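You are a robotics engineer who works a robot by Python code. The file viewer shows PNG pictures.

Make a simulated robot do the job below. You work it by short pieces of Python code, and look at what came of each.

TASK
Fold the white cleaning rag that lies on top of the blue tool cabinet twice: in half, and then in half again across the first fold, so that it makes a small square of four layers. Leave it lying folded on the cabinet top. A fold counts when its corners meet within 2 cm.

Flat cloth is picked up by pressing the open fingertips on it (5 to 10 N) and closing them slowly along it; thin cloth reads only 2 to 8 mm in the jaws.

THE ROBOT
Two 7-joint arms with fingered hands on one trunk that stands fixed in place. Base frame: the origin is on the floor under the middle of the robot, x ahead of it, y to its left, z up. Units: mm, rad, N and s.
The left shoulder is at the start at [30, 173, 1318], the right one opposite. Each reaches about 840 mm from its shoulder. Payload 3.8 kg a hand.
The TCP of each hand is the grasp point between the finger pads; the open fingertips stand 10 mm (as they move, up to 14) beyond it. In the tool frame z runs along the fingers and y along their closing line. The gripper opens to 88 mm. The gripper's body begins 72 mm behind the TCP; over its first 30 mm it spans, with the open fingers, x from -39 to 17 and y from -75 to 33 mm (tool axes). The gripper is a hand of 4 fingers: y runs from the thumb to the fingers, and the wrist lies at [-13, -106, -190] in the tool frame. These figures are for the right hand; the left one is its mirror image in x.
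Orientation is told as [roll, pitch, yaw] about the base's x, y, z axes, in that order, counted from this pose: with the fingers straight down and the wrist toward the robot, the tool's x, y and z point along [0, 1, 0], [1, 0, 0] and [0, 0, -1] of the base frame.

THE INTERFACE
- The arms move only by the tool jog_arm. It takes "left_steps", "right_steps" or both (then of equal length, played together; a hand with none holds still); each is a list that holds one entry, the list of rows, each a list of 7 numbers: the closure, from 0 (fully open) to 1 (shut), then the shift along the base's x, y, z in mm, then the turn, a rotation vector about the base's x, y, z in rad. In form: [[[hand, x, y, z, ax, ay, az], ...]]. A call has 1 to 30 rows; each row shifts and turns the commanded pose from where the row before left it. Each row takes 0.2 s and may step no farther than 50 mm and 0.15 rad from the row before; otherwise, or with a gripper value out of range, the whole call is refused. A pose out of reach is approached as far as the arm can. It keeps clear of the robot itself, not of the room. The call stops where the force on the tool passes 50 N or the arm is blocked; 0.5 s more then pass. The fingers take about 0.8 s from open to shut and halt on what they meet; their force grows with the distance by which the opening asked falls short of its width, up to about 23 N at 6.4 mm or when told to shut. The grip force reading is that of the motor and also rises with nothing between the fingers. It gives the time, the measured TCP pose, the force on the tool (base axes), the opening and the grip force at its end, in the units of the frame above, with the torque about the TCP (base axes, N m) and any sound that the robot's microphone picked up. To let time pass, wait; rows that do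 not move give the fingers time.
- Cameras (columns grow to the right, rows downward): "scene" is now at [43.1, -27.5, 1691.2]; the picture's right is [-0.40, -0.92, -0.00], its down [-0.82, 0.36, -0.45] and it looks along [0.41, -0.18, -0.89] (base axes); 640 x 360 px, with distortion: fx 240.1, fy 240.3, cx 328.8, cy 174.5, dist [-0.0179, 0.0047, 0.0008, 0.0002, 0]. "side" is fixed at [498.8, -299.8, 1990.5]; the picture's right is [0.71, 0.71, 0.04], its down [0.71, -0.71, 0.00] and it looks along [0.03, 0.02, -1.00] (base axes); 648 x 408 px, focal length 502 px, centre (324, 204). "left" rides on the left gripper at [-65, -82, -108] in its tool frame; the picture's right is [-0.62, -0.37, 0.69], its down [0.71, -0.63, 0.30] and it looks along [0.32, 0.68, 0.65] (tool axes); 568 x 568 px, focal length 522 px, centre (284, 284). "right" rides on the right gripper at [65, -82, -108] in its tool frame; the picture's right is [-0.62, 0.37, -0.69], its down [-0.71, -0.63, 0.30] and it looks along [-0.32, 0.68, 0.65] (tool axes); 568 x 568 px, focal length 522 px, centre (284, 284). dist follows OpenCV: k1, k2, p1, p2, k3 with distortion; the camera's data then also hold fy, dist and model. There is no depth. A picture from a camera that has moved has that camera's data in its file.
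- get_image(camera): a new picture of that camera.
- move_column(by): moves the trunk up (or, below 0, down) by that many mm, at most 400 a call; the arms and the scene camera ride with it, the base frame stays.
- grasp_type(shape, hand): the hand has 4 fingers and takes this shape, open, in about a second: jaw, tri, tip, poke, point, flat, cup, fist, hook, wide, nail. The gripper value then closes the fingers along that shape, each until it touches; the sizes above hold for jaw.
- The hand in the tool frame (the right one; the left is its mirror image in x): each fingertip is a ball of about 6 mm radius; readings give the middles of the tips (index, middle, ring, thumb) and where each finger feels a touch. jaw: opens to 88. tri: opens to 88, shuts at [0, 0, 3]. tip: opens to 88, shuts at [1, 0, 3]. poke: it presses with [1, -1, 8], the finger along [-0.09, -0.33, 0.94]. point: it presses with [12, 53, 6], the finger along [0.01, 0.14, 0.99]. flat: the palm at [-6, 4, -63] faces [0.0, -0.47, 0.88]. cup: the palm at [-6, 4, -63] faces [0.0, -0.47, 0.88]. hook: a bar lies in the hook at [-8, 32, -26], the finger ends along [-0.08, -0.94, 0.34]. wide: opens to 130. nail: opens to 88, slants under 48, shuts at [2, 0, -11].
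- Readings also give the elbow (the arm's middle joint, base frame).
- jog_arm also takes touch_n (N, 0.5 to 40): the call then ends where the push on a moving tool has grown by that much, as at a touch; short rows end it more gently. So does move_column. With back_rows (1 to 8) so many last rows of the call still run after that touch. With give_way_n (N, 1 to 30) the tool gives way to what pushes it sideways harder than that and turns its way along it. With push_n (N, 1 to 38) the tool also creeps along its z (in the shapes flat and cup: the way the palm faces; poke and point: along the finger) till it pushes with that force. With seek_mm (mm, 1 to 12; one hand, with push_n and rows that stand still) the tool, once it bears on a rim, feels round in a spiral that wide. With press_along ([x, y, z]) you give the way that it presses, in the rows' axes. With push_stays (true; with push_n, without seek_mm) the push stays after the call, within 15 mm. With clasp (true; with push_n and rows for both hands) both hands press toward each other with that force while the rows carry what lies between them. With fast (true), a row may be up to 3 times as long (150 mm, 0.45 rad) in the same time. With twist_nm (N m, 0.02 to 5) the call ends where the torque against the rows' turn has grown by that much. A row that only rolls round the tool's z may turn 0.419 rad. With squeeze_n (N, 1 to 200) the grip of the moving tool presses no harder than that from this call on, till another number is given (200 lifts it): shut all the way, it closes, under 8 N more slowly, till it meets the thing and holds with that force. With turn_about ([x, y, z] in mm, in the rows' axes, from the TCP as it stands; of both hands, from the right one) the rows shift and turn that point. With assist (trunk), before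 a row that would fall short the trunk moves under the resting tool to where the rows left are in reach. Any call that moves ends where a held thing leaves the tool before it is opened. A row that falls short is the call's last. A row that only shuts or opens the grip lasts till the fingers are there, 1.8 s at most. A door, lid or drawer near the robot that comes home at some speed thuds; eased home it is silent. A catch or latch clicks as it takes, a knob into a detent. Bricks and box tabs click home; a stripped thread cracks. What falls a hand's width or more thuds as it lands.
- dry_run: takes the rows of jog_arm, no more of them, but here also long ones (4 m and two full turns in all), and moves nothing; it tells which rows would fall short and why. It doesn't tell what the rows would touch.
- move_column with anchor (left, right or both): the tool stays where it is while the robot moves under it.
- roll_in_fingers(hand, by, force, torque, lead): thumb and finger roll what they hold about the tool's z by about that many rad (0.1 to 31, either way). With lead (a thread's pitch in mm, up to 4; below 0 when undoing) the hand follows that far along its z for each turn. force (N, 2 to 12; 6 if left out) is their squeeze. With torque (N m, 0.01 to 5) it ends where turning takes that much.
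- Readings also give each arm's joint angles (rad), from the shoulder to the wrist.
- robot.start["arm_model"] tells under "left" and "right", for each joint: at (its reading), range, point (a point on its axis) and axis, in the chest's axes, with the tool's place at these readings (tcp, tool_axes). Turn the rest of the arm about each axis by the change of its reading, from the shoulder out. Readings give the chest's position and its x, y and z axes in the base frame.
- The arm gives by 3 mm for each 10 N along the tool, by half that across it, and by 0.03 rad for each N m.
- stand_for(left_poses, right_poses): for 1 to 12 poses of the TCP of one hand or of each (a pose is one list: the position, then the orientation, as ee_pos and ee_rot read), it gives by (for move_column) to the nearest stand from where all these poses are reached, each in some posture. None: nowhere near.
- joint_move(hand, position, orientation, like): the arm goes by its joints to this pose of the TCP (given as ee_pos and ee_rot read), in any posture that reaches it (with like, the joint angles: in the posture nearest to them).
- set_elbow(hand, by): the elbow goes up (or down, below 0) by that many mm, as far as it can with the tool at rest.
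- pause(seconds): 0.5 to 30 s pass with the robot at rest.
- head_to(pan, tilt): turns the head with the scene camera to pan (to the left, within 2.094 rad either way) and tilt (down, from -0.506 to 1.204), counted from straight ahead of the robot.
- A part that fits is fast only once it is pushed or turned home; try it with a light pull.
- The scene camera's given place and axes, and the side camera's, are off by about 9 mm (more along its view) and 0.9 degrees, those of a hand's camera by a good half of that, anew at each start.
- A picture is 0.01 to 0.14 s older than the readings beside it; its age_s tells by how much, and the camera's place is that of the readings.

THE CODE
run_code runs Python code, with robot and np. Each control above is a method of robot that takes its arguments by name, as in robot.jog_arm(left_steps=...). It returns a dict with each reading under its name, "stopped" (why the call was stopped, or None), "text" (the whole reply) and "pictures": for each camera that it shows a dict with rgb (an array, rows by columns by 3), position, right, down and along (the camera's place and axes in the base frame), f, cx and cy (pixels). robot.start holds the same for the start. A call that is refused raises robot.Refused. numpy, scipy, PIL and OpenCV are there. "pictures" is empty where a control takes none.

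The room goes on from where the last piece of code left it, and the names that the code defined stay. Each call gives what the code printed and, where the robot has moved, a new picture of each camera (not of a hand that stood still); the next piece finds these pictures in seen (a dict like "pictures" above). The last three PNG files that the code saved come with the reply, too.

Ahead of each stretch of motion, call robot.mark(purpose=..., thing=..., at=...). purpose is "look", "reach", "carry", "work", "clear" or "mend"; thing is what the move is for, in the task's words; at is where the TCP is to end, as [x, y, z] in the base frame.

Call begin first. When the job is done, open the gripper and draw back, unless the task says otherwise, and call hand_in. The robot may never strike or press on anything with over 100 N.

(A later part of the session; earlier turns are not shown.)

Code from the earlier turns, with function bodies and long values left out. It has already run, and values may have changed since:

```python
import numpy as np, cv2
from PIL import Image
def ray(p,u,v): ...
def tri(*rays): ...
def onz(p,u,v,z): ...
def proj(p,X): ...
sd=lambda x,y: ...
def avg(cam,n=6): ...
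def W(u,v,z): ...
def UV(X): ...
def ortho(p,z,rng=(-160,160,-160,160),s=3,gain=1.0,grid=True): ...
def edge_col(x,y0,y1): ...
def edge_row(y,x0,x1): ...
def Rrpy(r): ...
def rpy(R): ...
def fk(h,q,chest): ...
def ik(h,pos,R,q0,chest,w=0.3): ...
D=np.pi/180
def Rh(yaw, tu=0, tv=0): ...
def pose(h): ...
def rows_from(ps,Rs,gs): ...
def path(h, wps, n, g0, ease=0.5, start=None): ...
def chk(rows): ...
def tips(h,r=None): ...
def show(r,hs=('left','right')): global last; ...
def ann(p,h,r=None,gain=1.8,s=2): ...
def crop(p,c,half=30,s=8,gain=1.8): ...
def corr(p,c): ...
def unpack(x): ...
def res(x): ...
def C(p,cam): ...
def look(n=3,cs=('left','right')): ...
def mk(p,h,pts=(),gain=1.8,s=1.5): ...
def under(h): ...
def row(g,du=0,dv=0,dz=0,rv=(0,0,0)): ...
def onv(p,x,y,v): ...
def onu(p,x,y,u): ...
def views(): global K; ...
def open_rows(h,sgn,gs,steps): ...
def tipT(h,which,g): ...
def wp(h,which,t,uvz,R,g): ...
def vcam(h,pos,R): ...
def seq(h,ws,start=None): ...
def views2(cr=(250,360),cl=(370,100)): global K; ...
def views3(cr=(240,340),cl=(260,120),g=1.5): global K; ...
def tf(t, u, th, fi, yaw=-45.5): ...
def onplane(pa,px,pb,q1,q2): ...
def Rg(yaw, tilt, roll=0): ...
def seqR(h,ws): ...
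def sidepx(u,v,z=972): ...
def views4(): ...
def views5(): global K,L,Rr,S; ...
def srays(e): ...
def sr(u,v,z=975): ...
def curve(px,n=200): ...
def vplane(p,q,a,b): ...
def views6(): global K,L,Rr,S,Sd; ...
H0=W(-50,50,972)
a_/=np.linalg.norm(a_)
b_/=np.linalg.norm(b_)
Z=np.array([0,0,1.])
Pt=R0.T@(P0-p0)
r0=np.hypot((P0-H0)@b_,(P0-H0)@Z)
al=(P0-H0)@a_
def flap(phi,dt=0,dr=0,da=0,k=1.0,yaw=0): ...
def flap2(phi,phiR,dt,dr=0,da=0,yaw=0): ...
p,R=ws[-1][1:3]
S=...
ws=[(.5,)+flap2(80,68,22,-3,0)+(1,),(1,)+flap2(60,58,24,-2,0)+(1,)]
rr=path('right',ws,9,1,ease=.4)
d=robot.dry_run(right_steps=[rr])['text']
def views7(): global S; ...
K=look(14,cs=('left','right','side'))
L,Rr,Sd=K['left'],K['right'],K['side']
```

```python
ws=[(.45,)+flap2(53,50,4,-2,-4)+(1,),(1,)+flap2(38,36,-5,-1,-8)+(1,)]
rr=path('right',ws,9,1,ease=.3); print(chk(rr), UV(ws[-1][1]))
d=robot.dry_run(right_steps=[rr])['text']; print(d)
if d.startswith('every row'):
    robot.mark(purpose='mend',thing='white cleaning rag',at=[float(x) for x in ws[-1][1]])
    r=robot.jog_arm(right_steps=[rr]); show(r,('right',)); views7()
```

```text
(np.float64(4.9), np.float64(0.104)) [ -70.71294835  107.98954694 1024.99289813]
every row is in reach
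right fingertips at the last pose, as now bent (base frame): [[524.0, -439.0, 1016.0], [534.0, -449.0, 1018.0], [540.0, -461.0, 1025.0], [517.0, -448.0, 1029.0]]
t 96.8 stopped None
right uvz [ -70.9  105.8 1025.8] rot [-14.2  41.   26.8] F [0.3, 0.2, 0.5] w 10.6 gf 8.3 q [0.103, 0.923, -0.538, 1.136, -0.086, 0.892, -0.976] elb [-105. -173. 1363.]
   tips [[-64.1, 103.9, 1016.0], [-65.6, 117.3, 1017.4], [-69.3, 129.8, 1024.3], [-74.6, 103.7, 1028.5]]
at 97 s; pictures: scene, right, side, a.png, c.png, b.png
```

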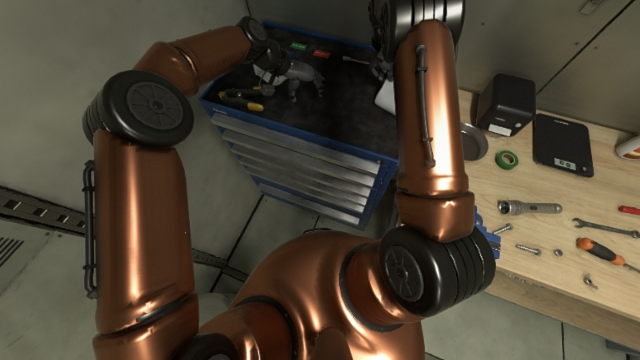

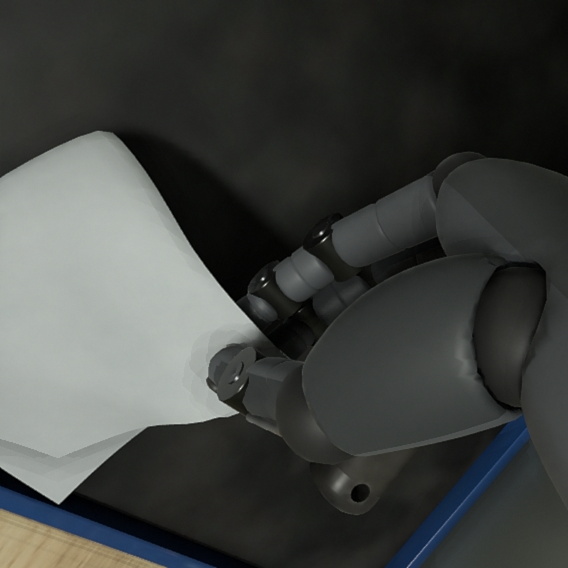

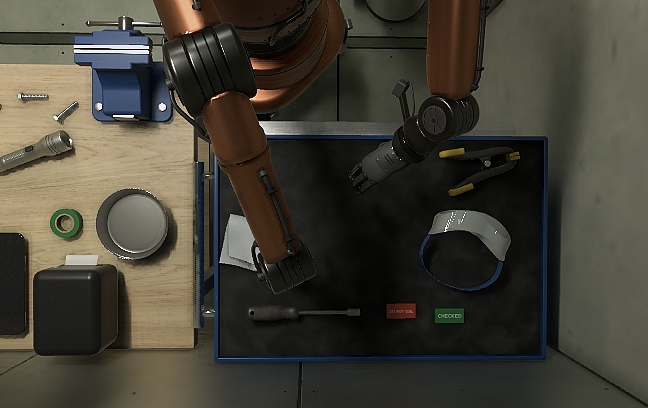

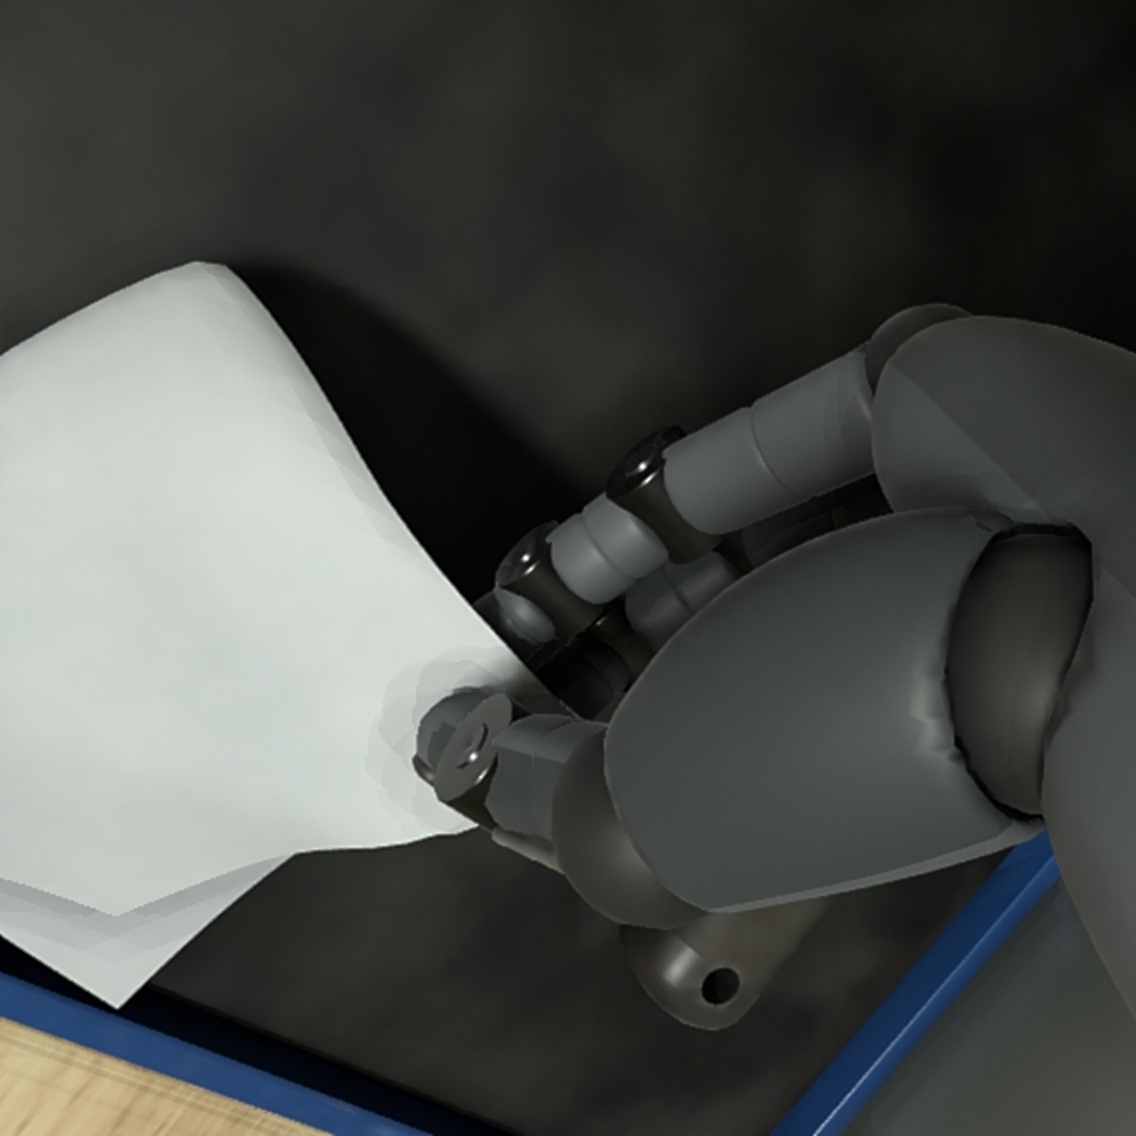

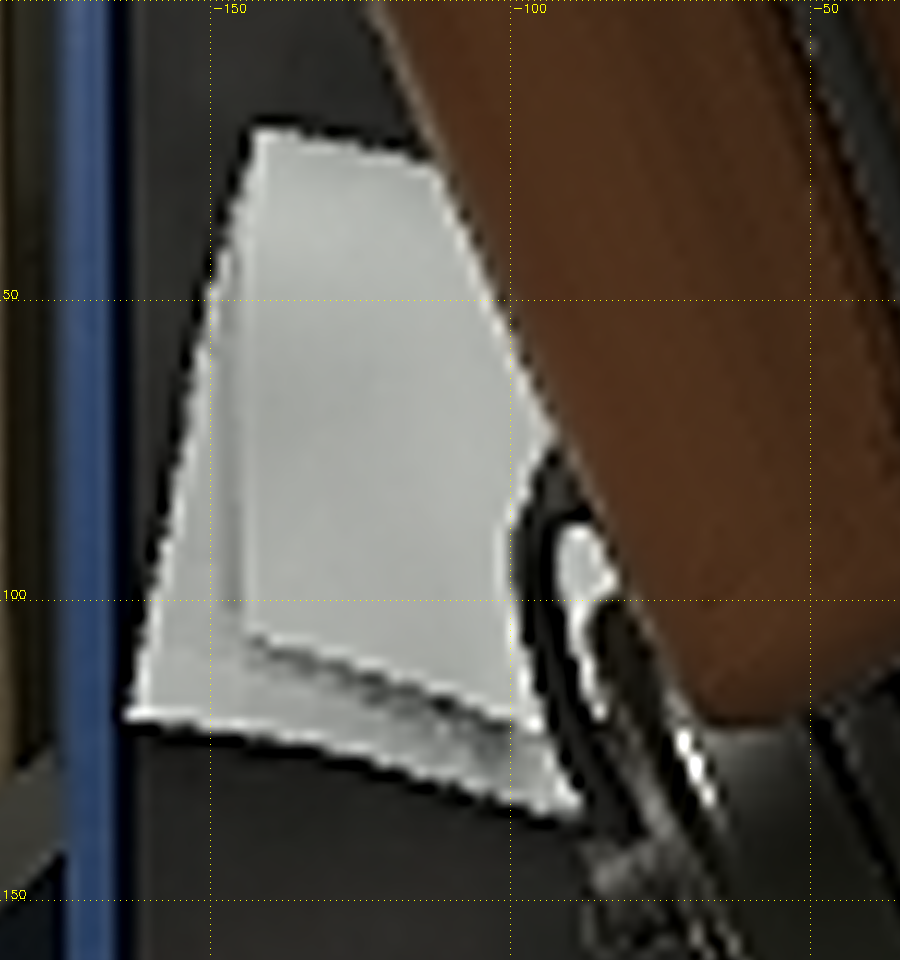

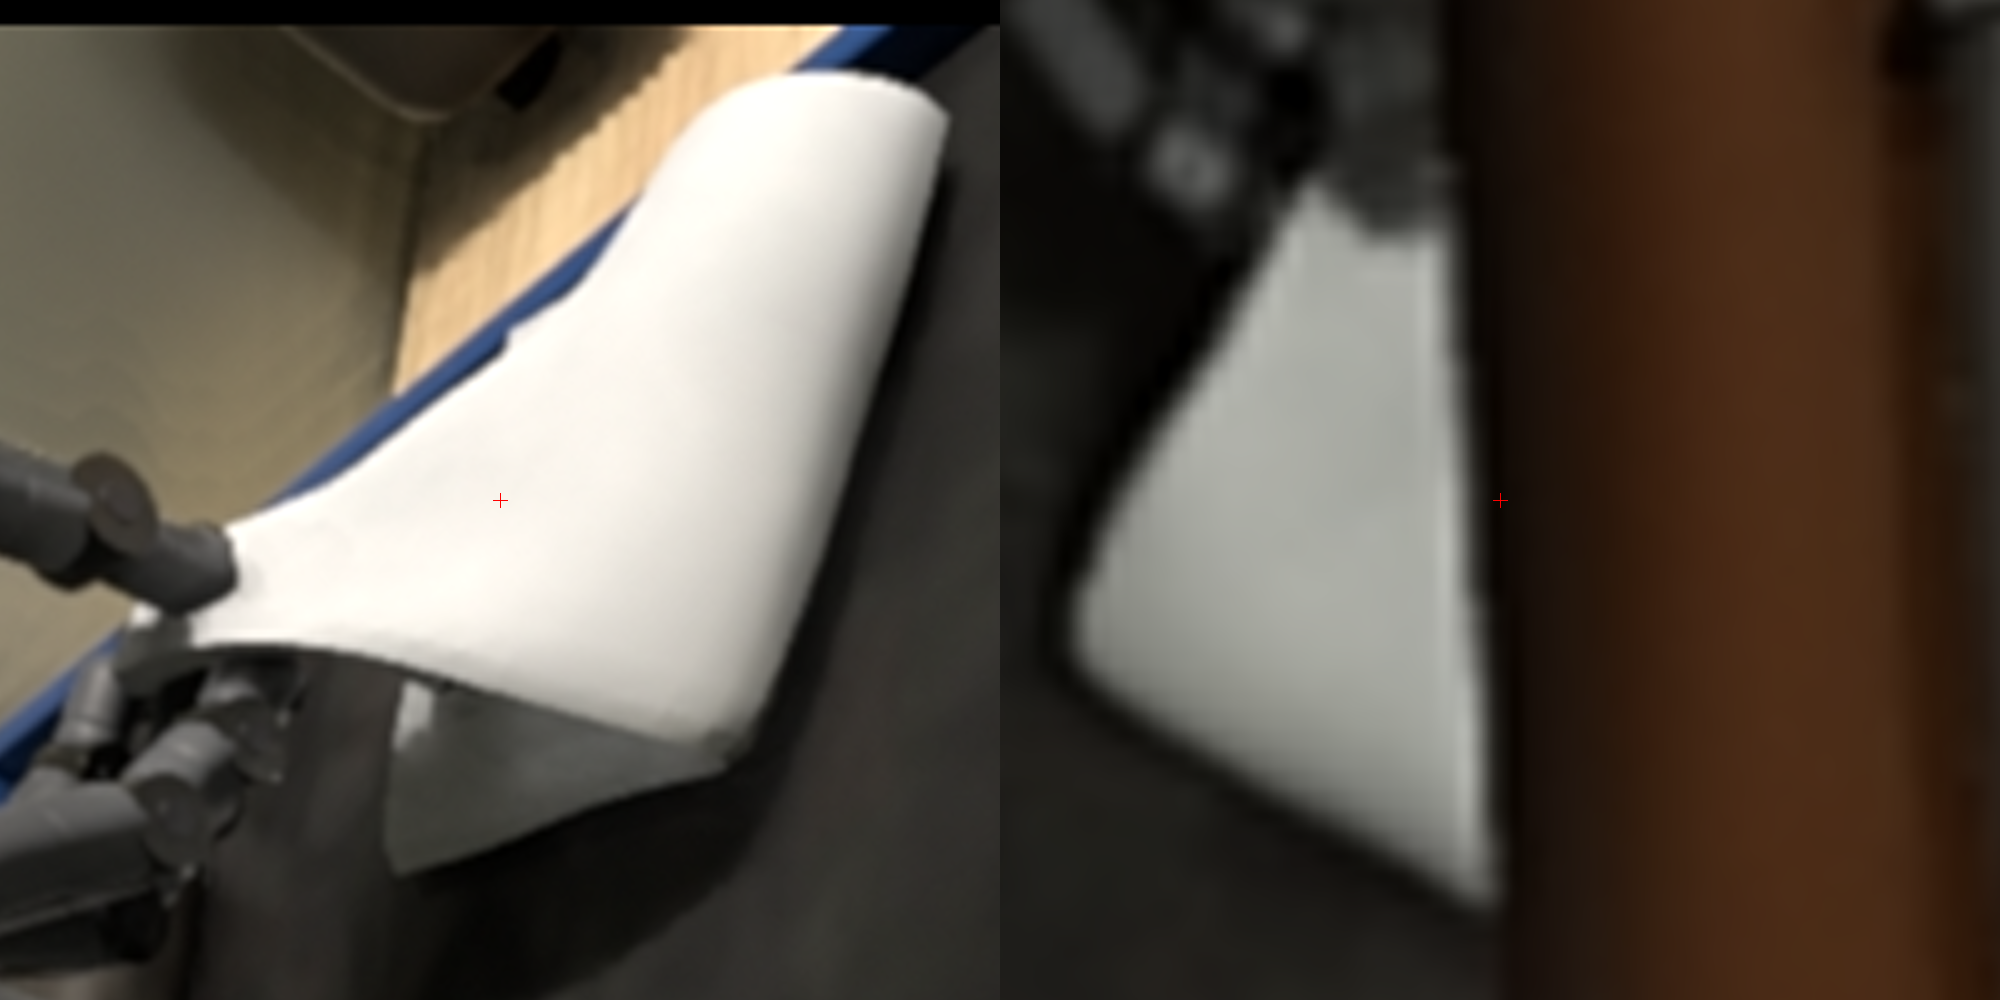

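```python
K=look(16,cs=('left','right','side')); L,Rr,Sd=K['left'],K['right'],K['side']
Image.fromarray(crop(L,(228,140),40,13,3.2)).save('a.png')
im=crop(Rr,(110,440),110,5,1.0).astype(float); Image.fromarray(np.clip((im-100)*3,0,255).astype(np.uint8)).save('b.png')
Image.fromarray(crop(L,(245,55),50,10,1.05)).save('c.png')
X,e=tri(ray(L,236.5,61),ray(Rr,58.5,457.5)); print('A',UV(X).round(1),e)
print([UV(onz(L,225,132,z)).round(0).tolist() for z in (972,978,985)])
```

```text
A [-141.8  101.7  985.1] [1.9, 1.9]
[[-95.0, 124.0, 972.0], [-87.0, 114.0, 978.0], [-77.0, 103.0, 985.0]]
at 97 s; pictures: a.png, b.png, c.png
```

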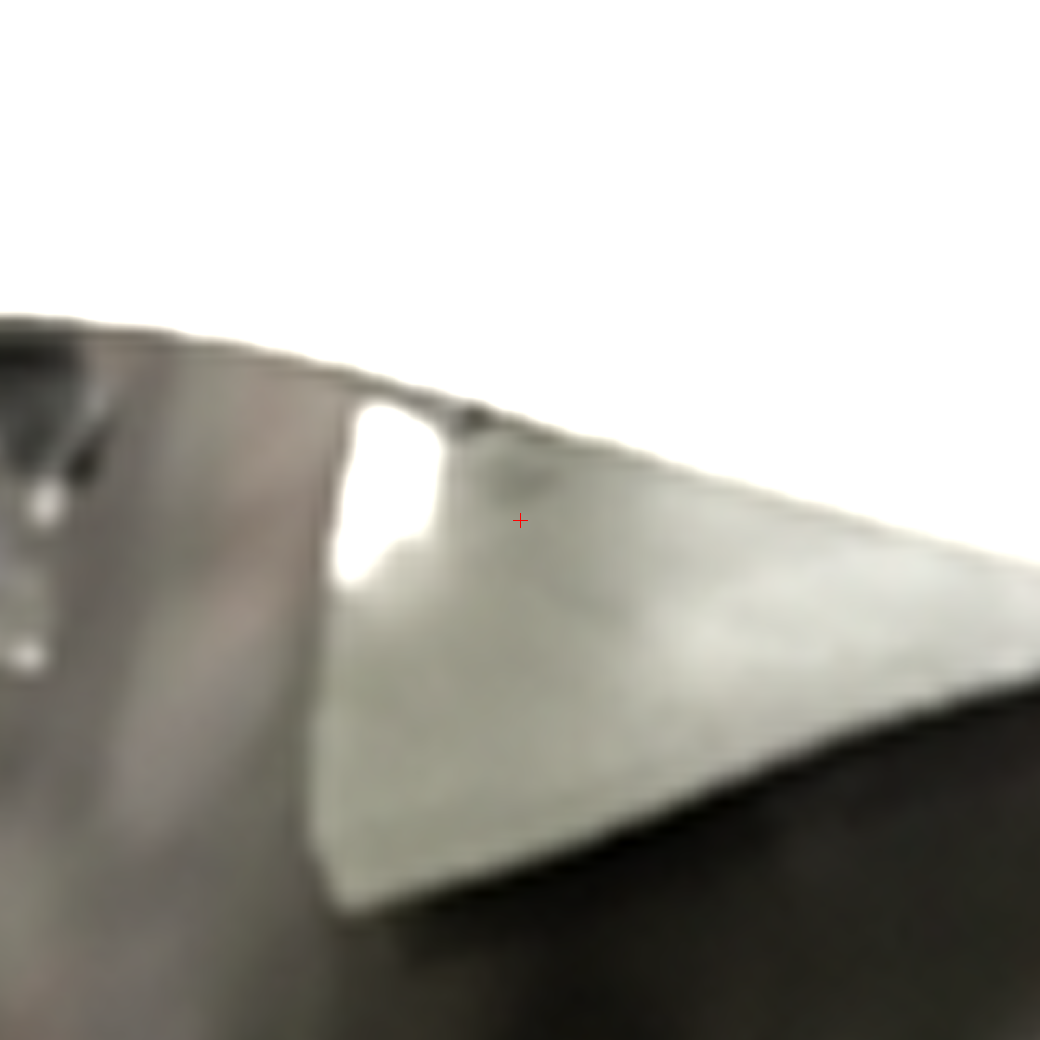

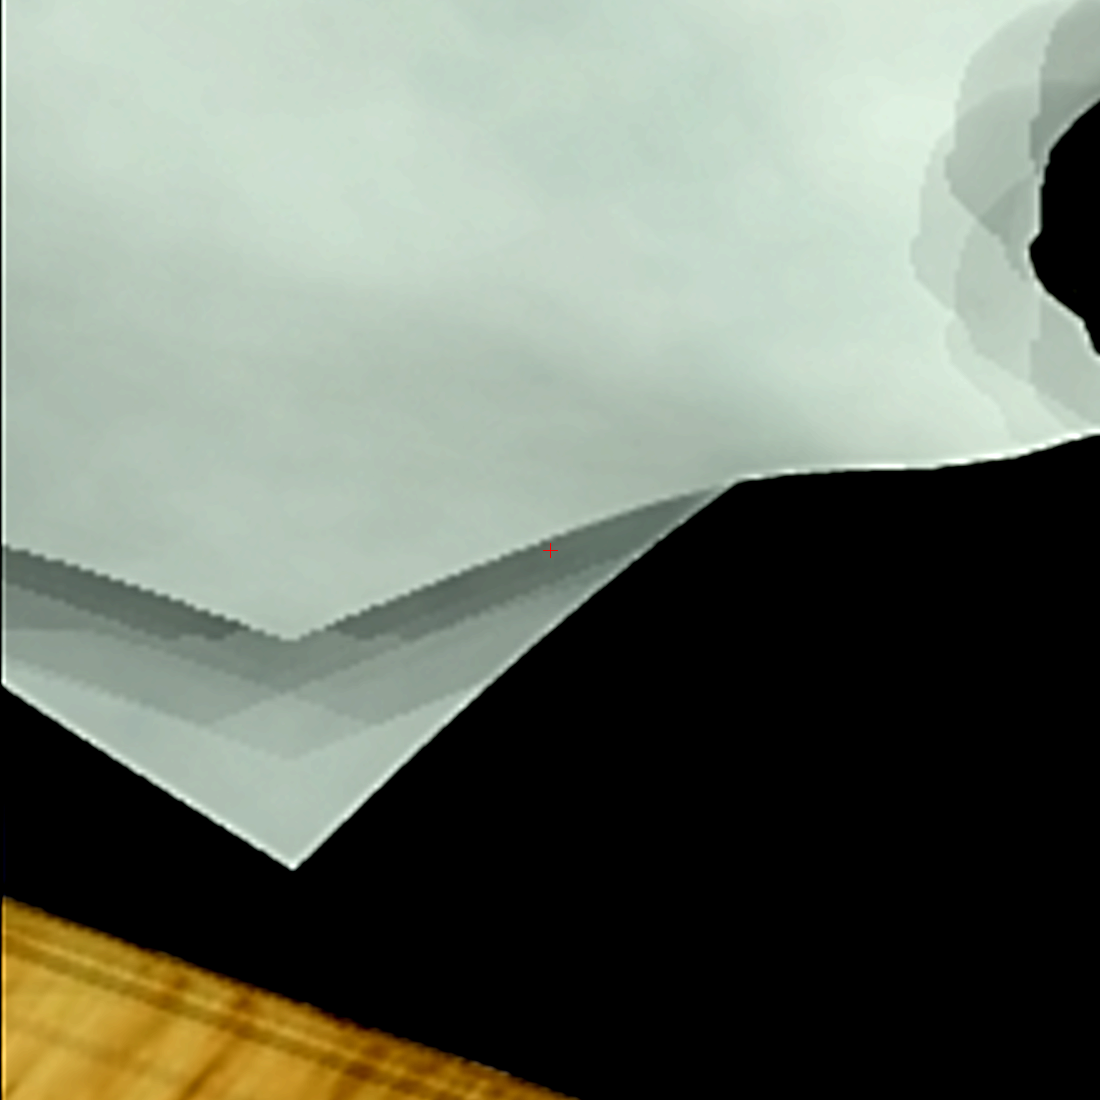

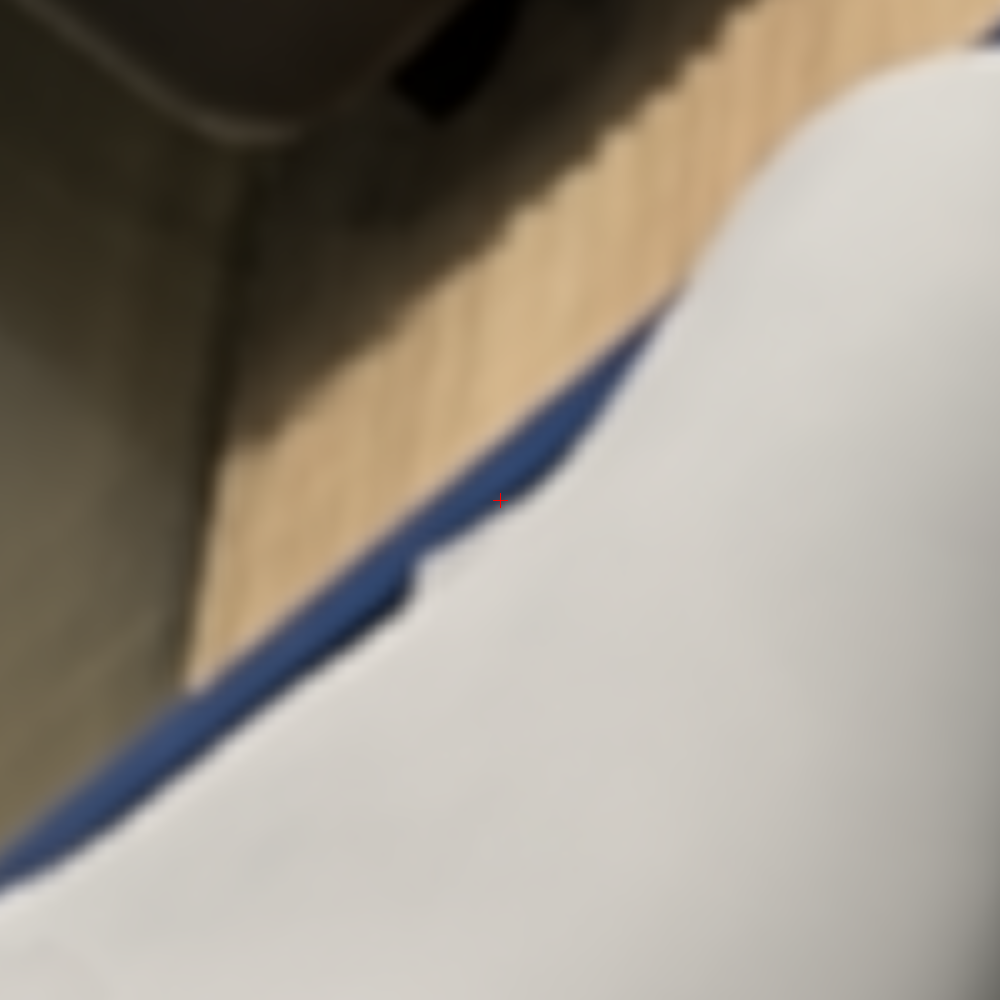

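```python
ws=[(.5,)+flap2(28,30,-4,-1,-12)+(1,),(1,)+flap2(18,24,0,-1,-11)+(1,)]
rr=path('right',ws,7,1,ease=.3); print(chk(rr), UV(ws[-1][1]))
d=robot.dry_run(right_steps=[rr])['text']; print(d)
if d.startswith('every row'):
    robot.mark(purpose='mend',thing='white cleaning rag',at=[float(x) for x in ws[-1][1]])
    r=robot.jog_arm(right_steps=[rr]); show(r,('right',)); views6()
    Image.fromarray(np.hstack([crop(L,(235,95),100,5,1.3),crop(L,(222,145),50,10,3.0)])).save('b.png')
```

```text
(np.float64(5.1), np.float64(0.04)) [ -71.06101871  122.1807702  1000.87154933]
every row is in reach
right fingertips at the last pose, as now bent (base frame): [[535.0, -449.0, 991.0], [544.0, -460.0, 990.0], [550.0, -473.0, 995.0], [529.0, -458.0, 1003.0]]
t 98.5 stopped None
right uvz [-71.  124.  999.6] rot [ 1.6 45.2 35.5] F [-0.1, 0.4, -0.2] w 10.6 gf 7.7 q [0.34, 1.272, -0.447, 0.396, -0.002, 1.431, -1.04] elb [-116. -129. 1237.]
   tips [[-64.4, 120.3, 990.3], [-66.3, 133.7, 988.9], [-70.4, 147.2, 993.1], [-74.6, 122.4, 1002.7]]
at 98 s; pictures: scene, right, side, a.png, c.png, b.png
```

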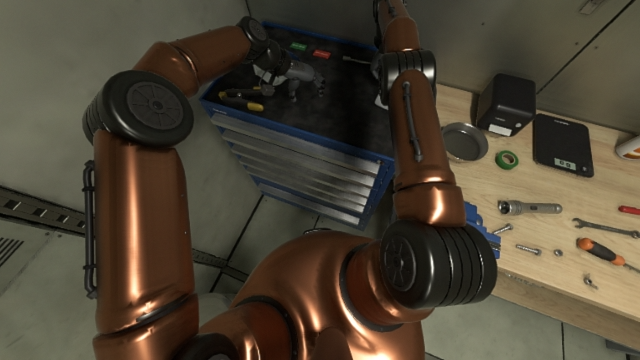

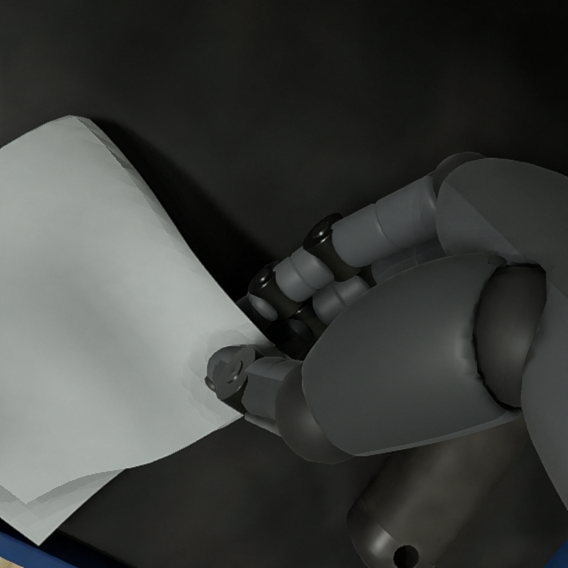

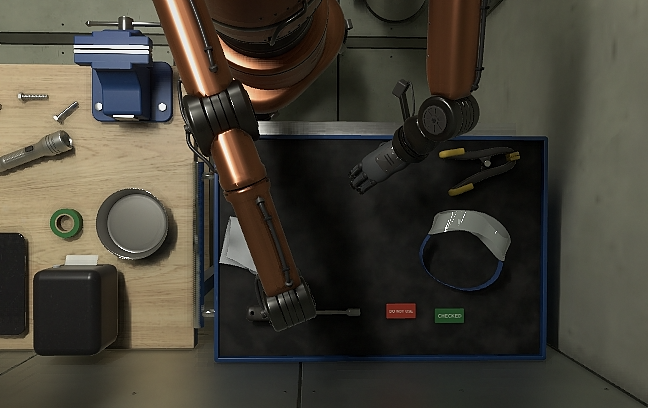

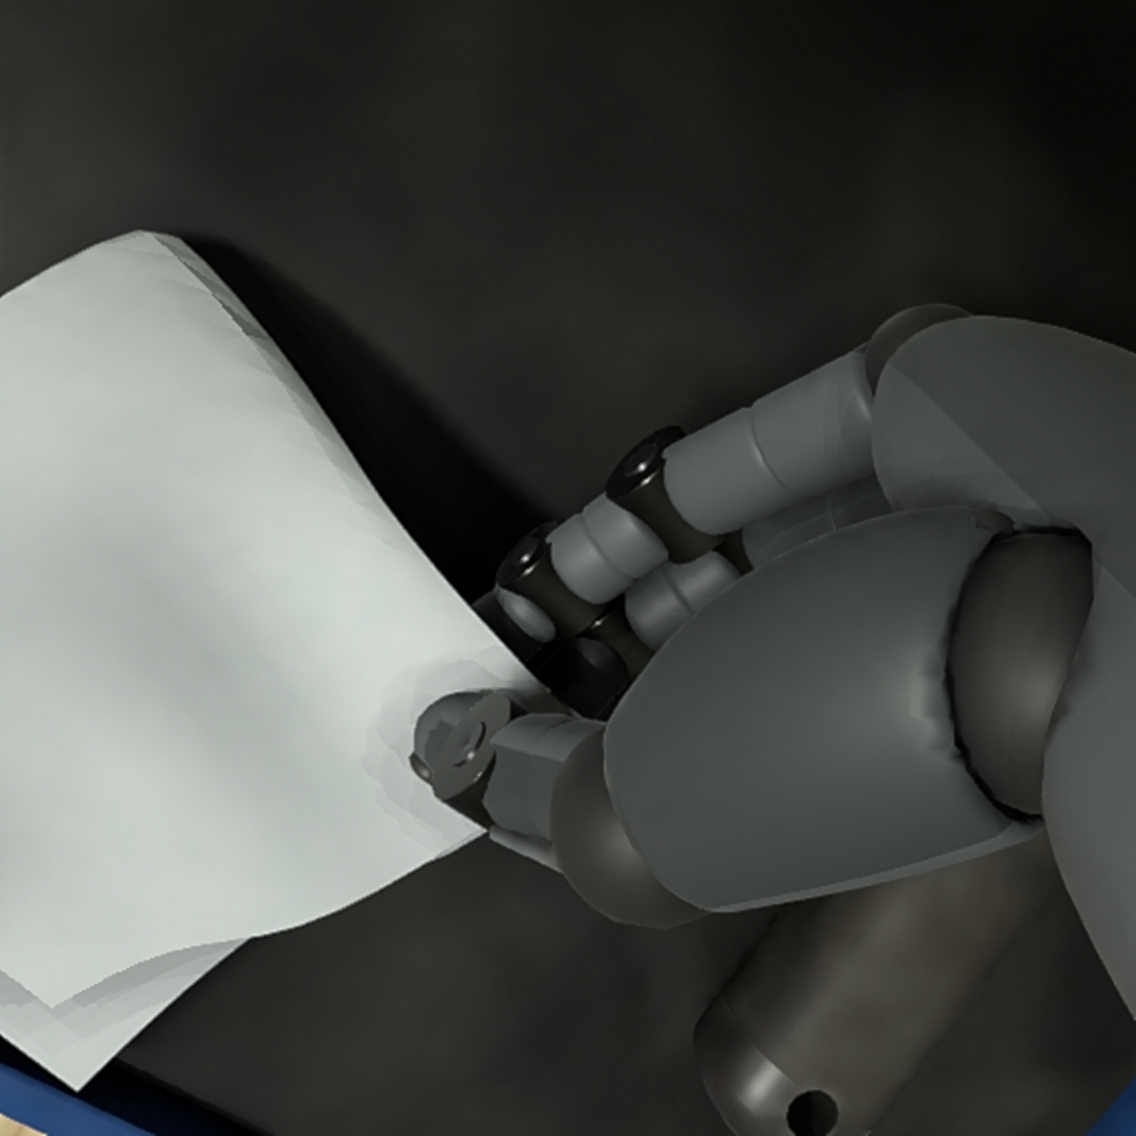

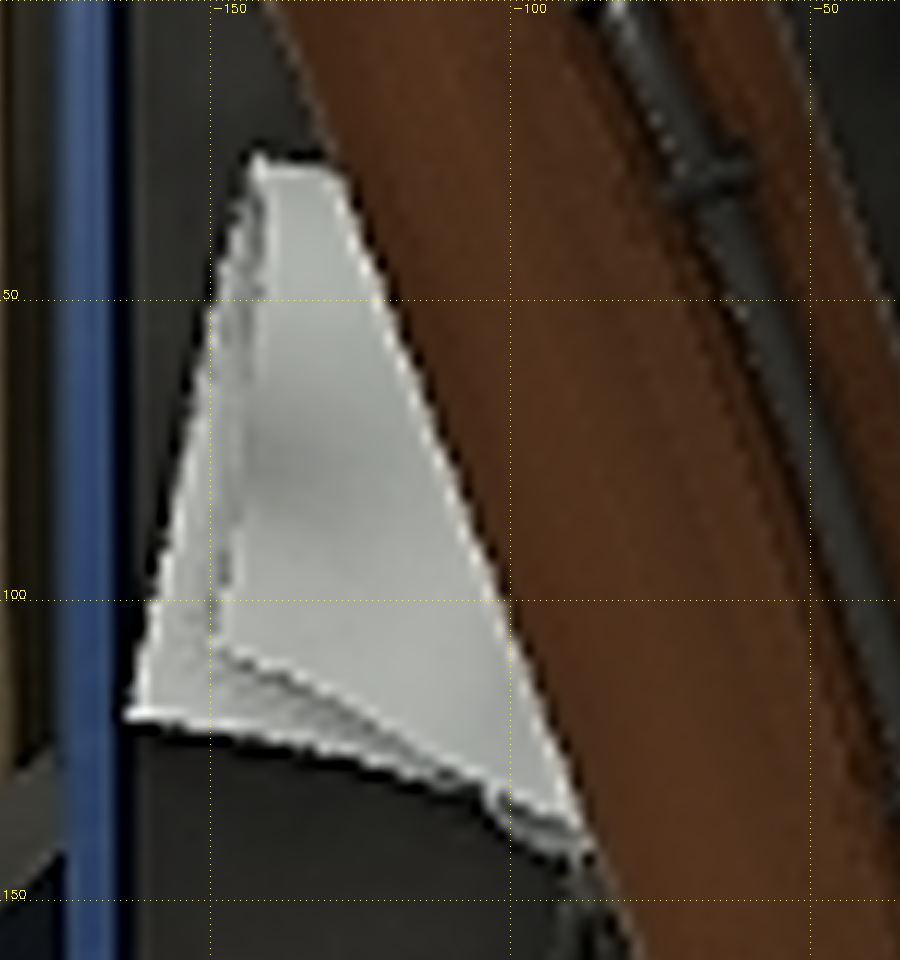

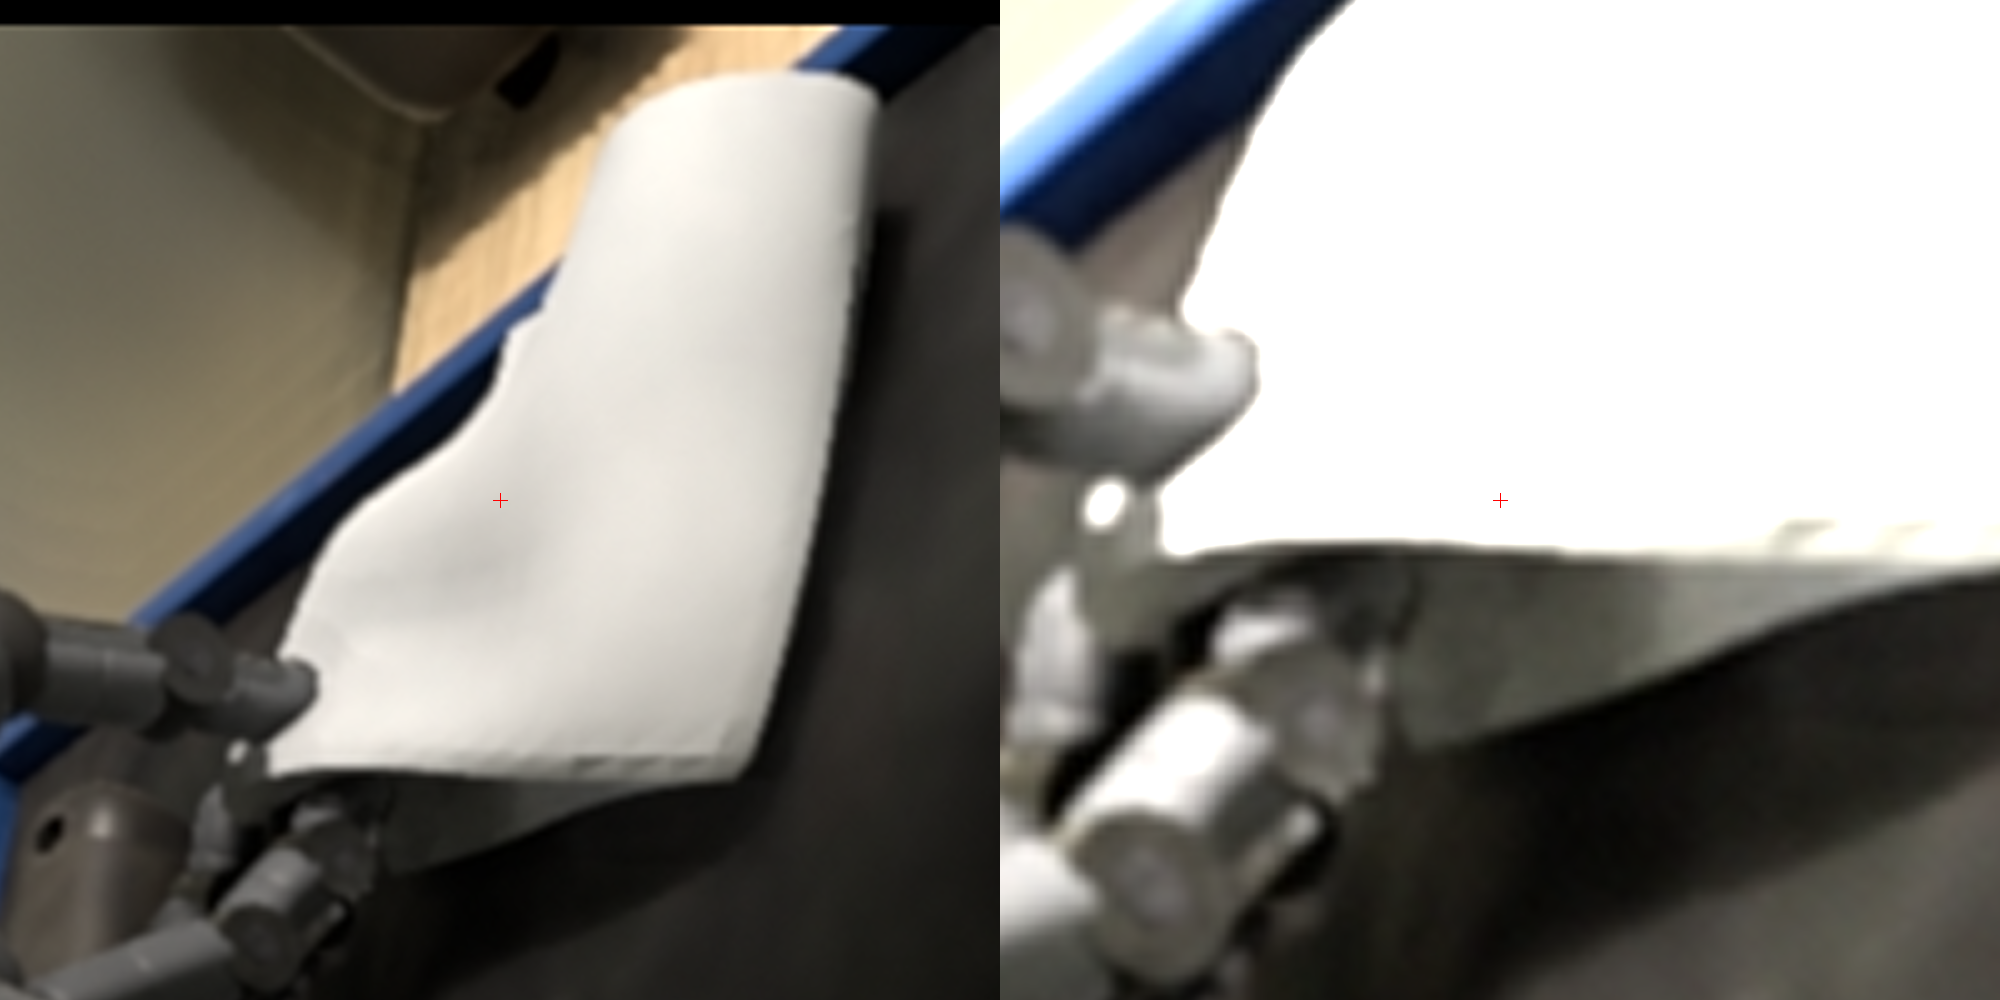

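```python
K=look(16,cs=('left','right','side')); L,Rr,Sd=K['left'],K['right'],K['side']
RPx=curve(np.array([(485,832),(435,858),(380,888),(320,918),(250,938),(180,950),(120,972),(55,1007)])/2)
for q in np.array([(280,655),(300,600),(330,535),(370,497),(430,460),(480,410),(500,370),(510,330)])/5+np.array([135,-5]):
    best=min((sum(tri(ray(L,*q),ray(Rr,*x))[1]),i) for i,x in enumerate(RPx))
    X,e=tri(ray(L,*q),ray(Rr,*RPx[best[1]])); print('far',q.round(1),UV(X).round(1),e)
im=crop(Rr,(130,450),130,4,1.0).astype(float); Image.fromarray(np.clip((im-90)*2.8,0,255).astype(np.uint8)).save('a.png')
Image.fromarray(ortho(Sd,980,rng=(-170,-80,80,155),s=12,gain=1.2)).save('b.png')
im=crop(L,(235,100),70,8,1.0).astype(float); Image.fromarray(np.clip((im-110)*3.2,0,255).astype(np.uint8)).save('c.png')
```

```text
far [191. 126.] [-91.1 133.9 997. ] [0.0, 0.0]
far [195. 115.] [-99.4 129.8 997.3] [0.0, 0.0]
far [201. 102.] [-109.2  124.6  996.9] [0.1, 0.1]
far [209.   94.4] [-117.1  120.9  993. ] [0.0, 0.0]
far [221.  87.] [-127.   117.1  985.6] [0.0, 0.0]
far [231.  77.] [-138.   112.8  980.4] [0.0, 0.0]
far [235.  69.] [-144.9  110.   979.6] [0.0, 0.0]
far [237.  61.] [-149.4  107.6  980.1] [1.3, 1.3]
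at 98 s; pictures: a.png, b.png, c.png
```

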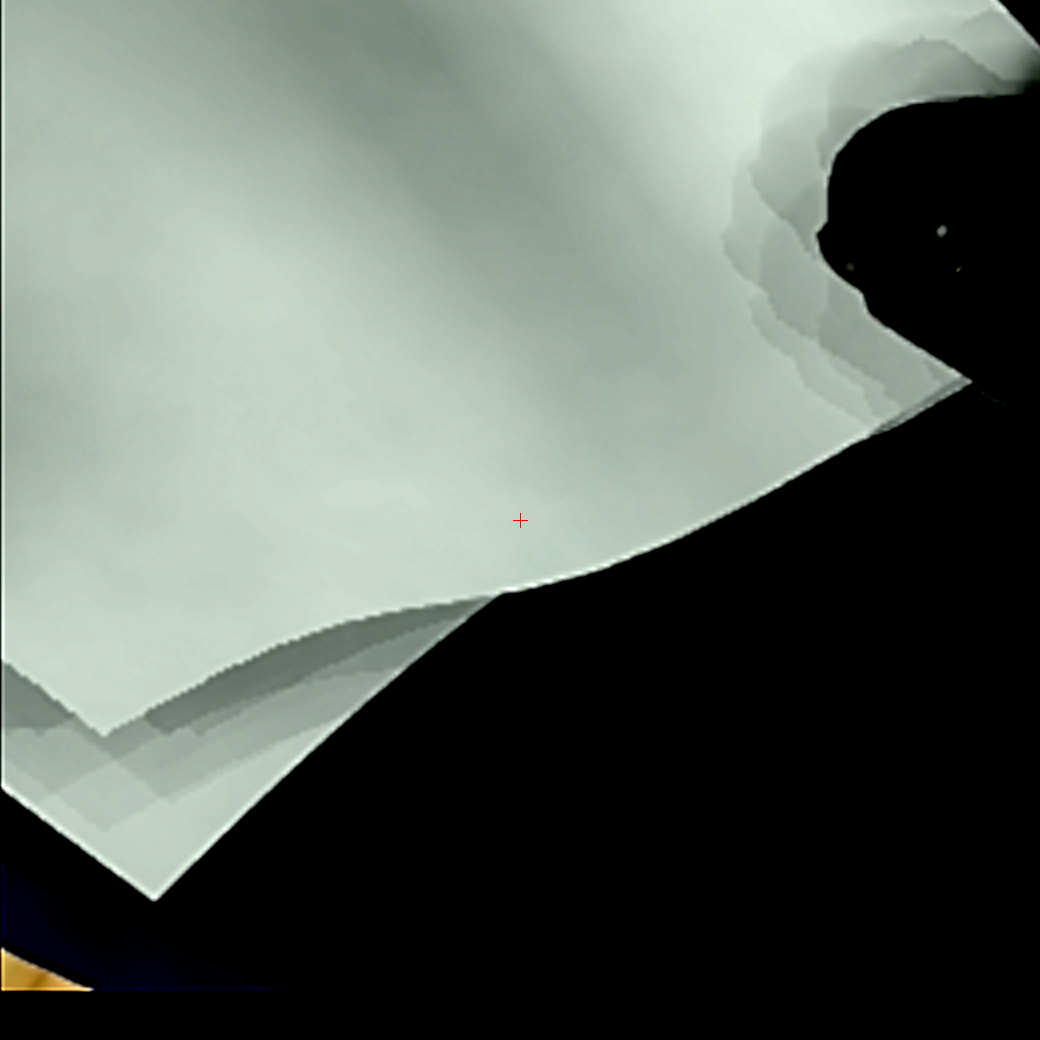

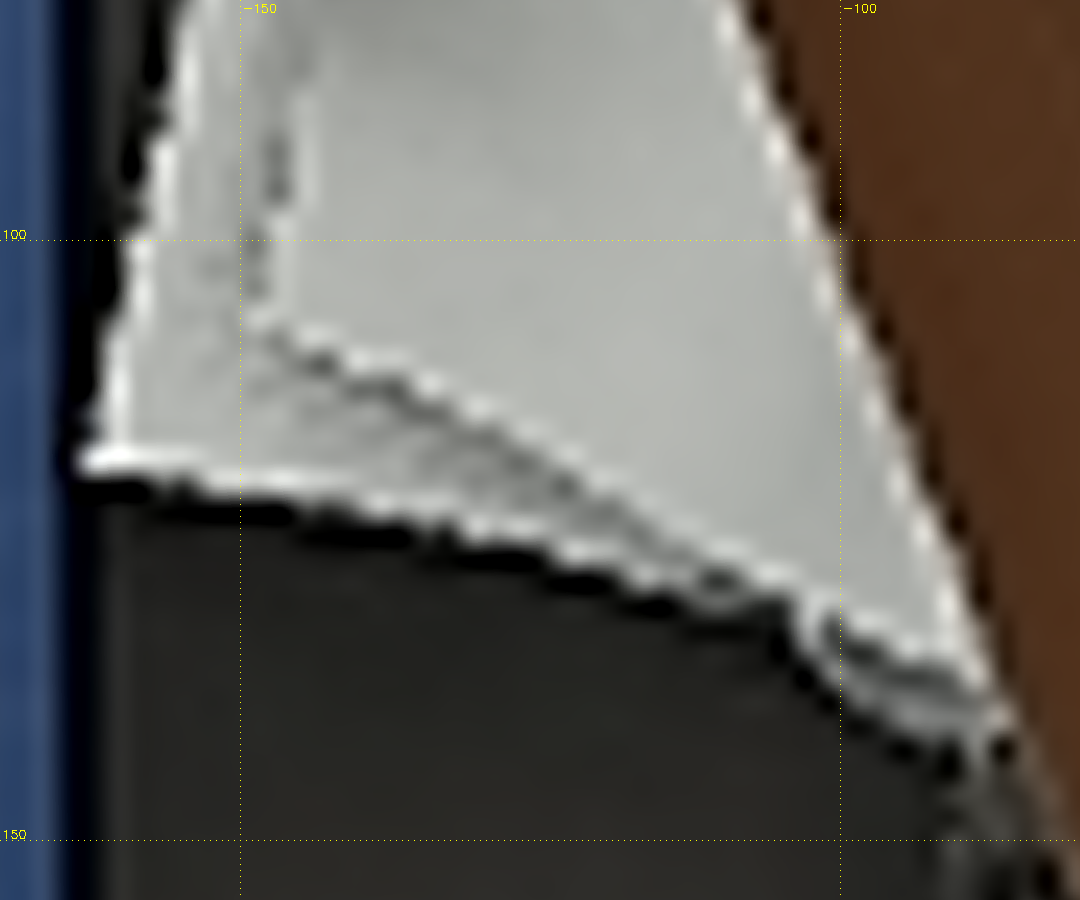

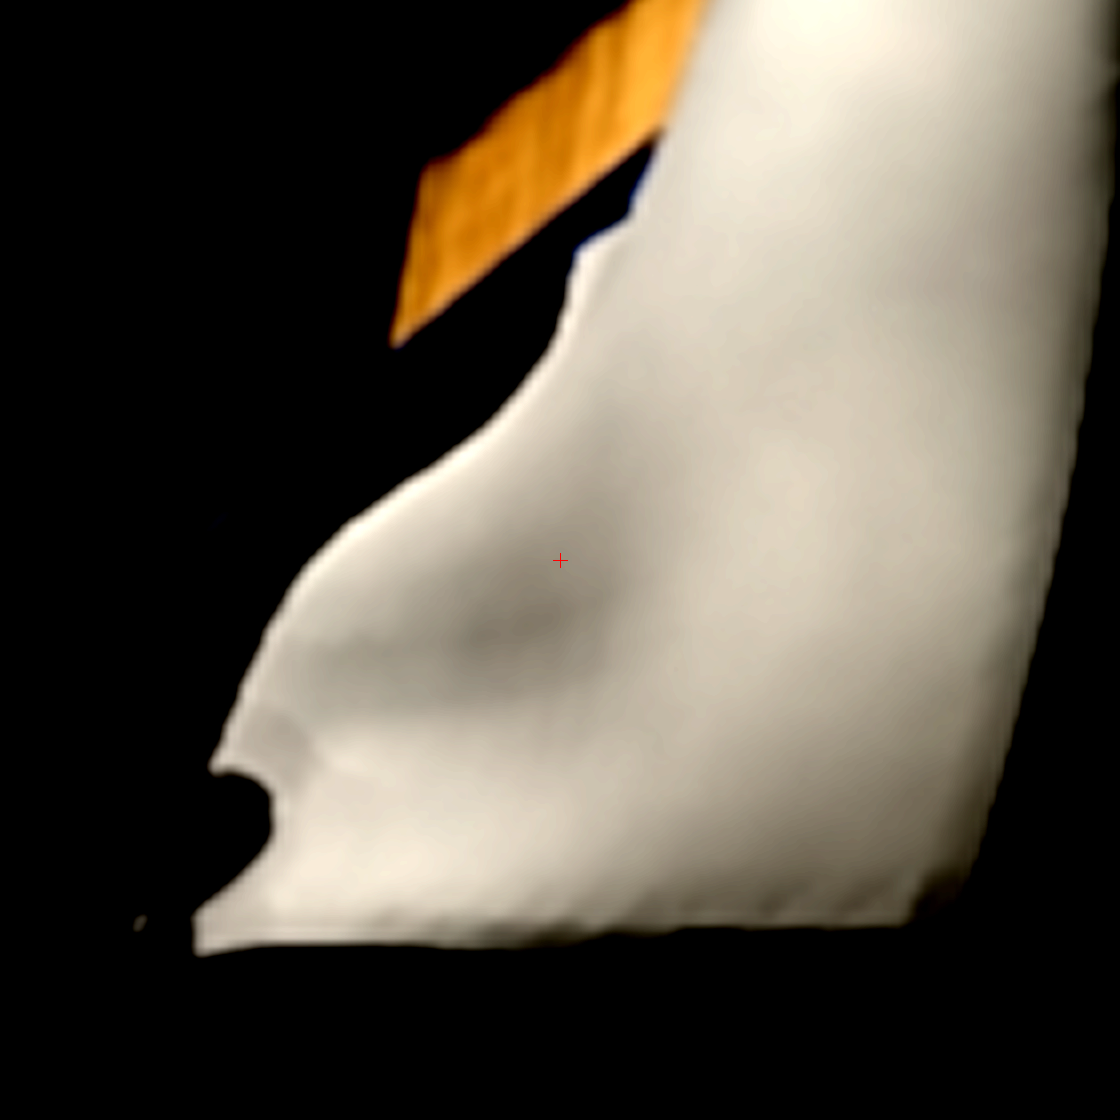

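```python
def PP(t,uvz,R,g=1): return (t,W(*uvz)-R@Pt,R,g)
ws=[PP(.5,(-54,122,1008),Rg(45,40)),PP(1,(-36,121,1003),Rg(56,36))]
rr=path('right',ws,8,1,ease=.3); print(chk(rr), UV(ws[-1][1]))
d=robot.dry_run(right_steps=[rr])['text']; print(d)
if d.startswith('every row'):
    robot.mark(purpose='mend',thing='white cleaning rag',at=[float(x) for x in ws[-1][1]])
    r=robot.jog_arm(right_steps=[rr]); show(r,('right',)); views7()
```

```text
(np.float64(5.5), np.float64(0.06)) [ -38.07102022  120.46025261 1006.93615269]
every row is in reach
right fingertips at the last pose, as now bent (base frame): [[554.0, -422.0, 999.0], [566.0, -430.0, 999.0], [576.0, -439.0, 1004.0], [551.0, -434.0, 1010.0]]
t 100.5 stopped None
right uvz [ -37.8  119.6 1007.2] rot [ 0.2 35.6 56. ] F [0.1, -0.2, -0.2] w 10.6 gf 8.0 q [0.276, 1.073, -0.332, 0.773, -0.007, 1.171, -1.391] elb [-116. -139. 1304.]
   tips [[-31.5, 113.5, 998.9], [-28.3, 126.7, 997.8], [-27.8, 140.8, 1001.9], [-42.2, 119.4, 1009.7]]
at 100 s; pictures: scene, right, side, a.png, c.png, b.png
```

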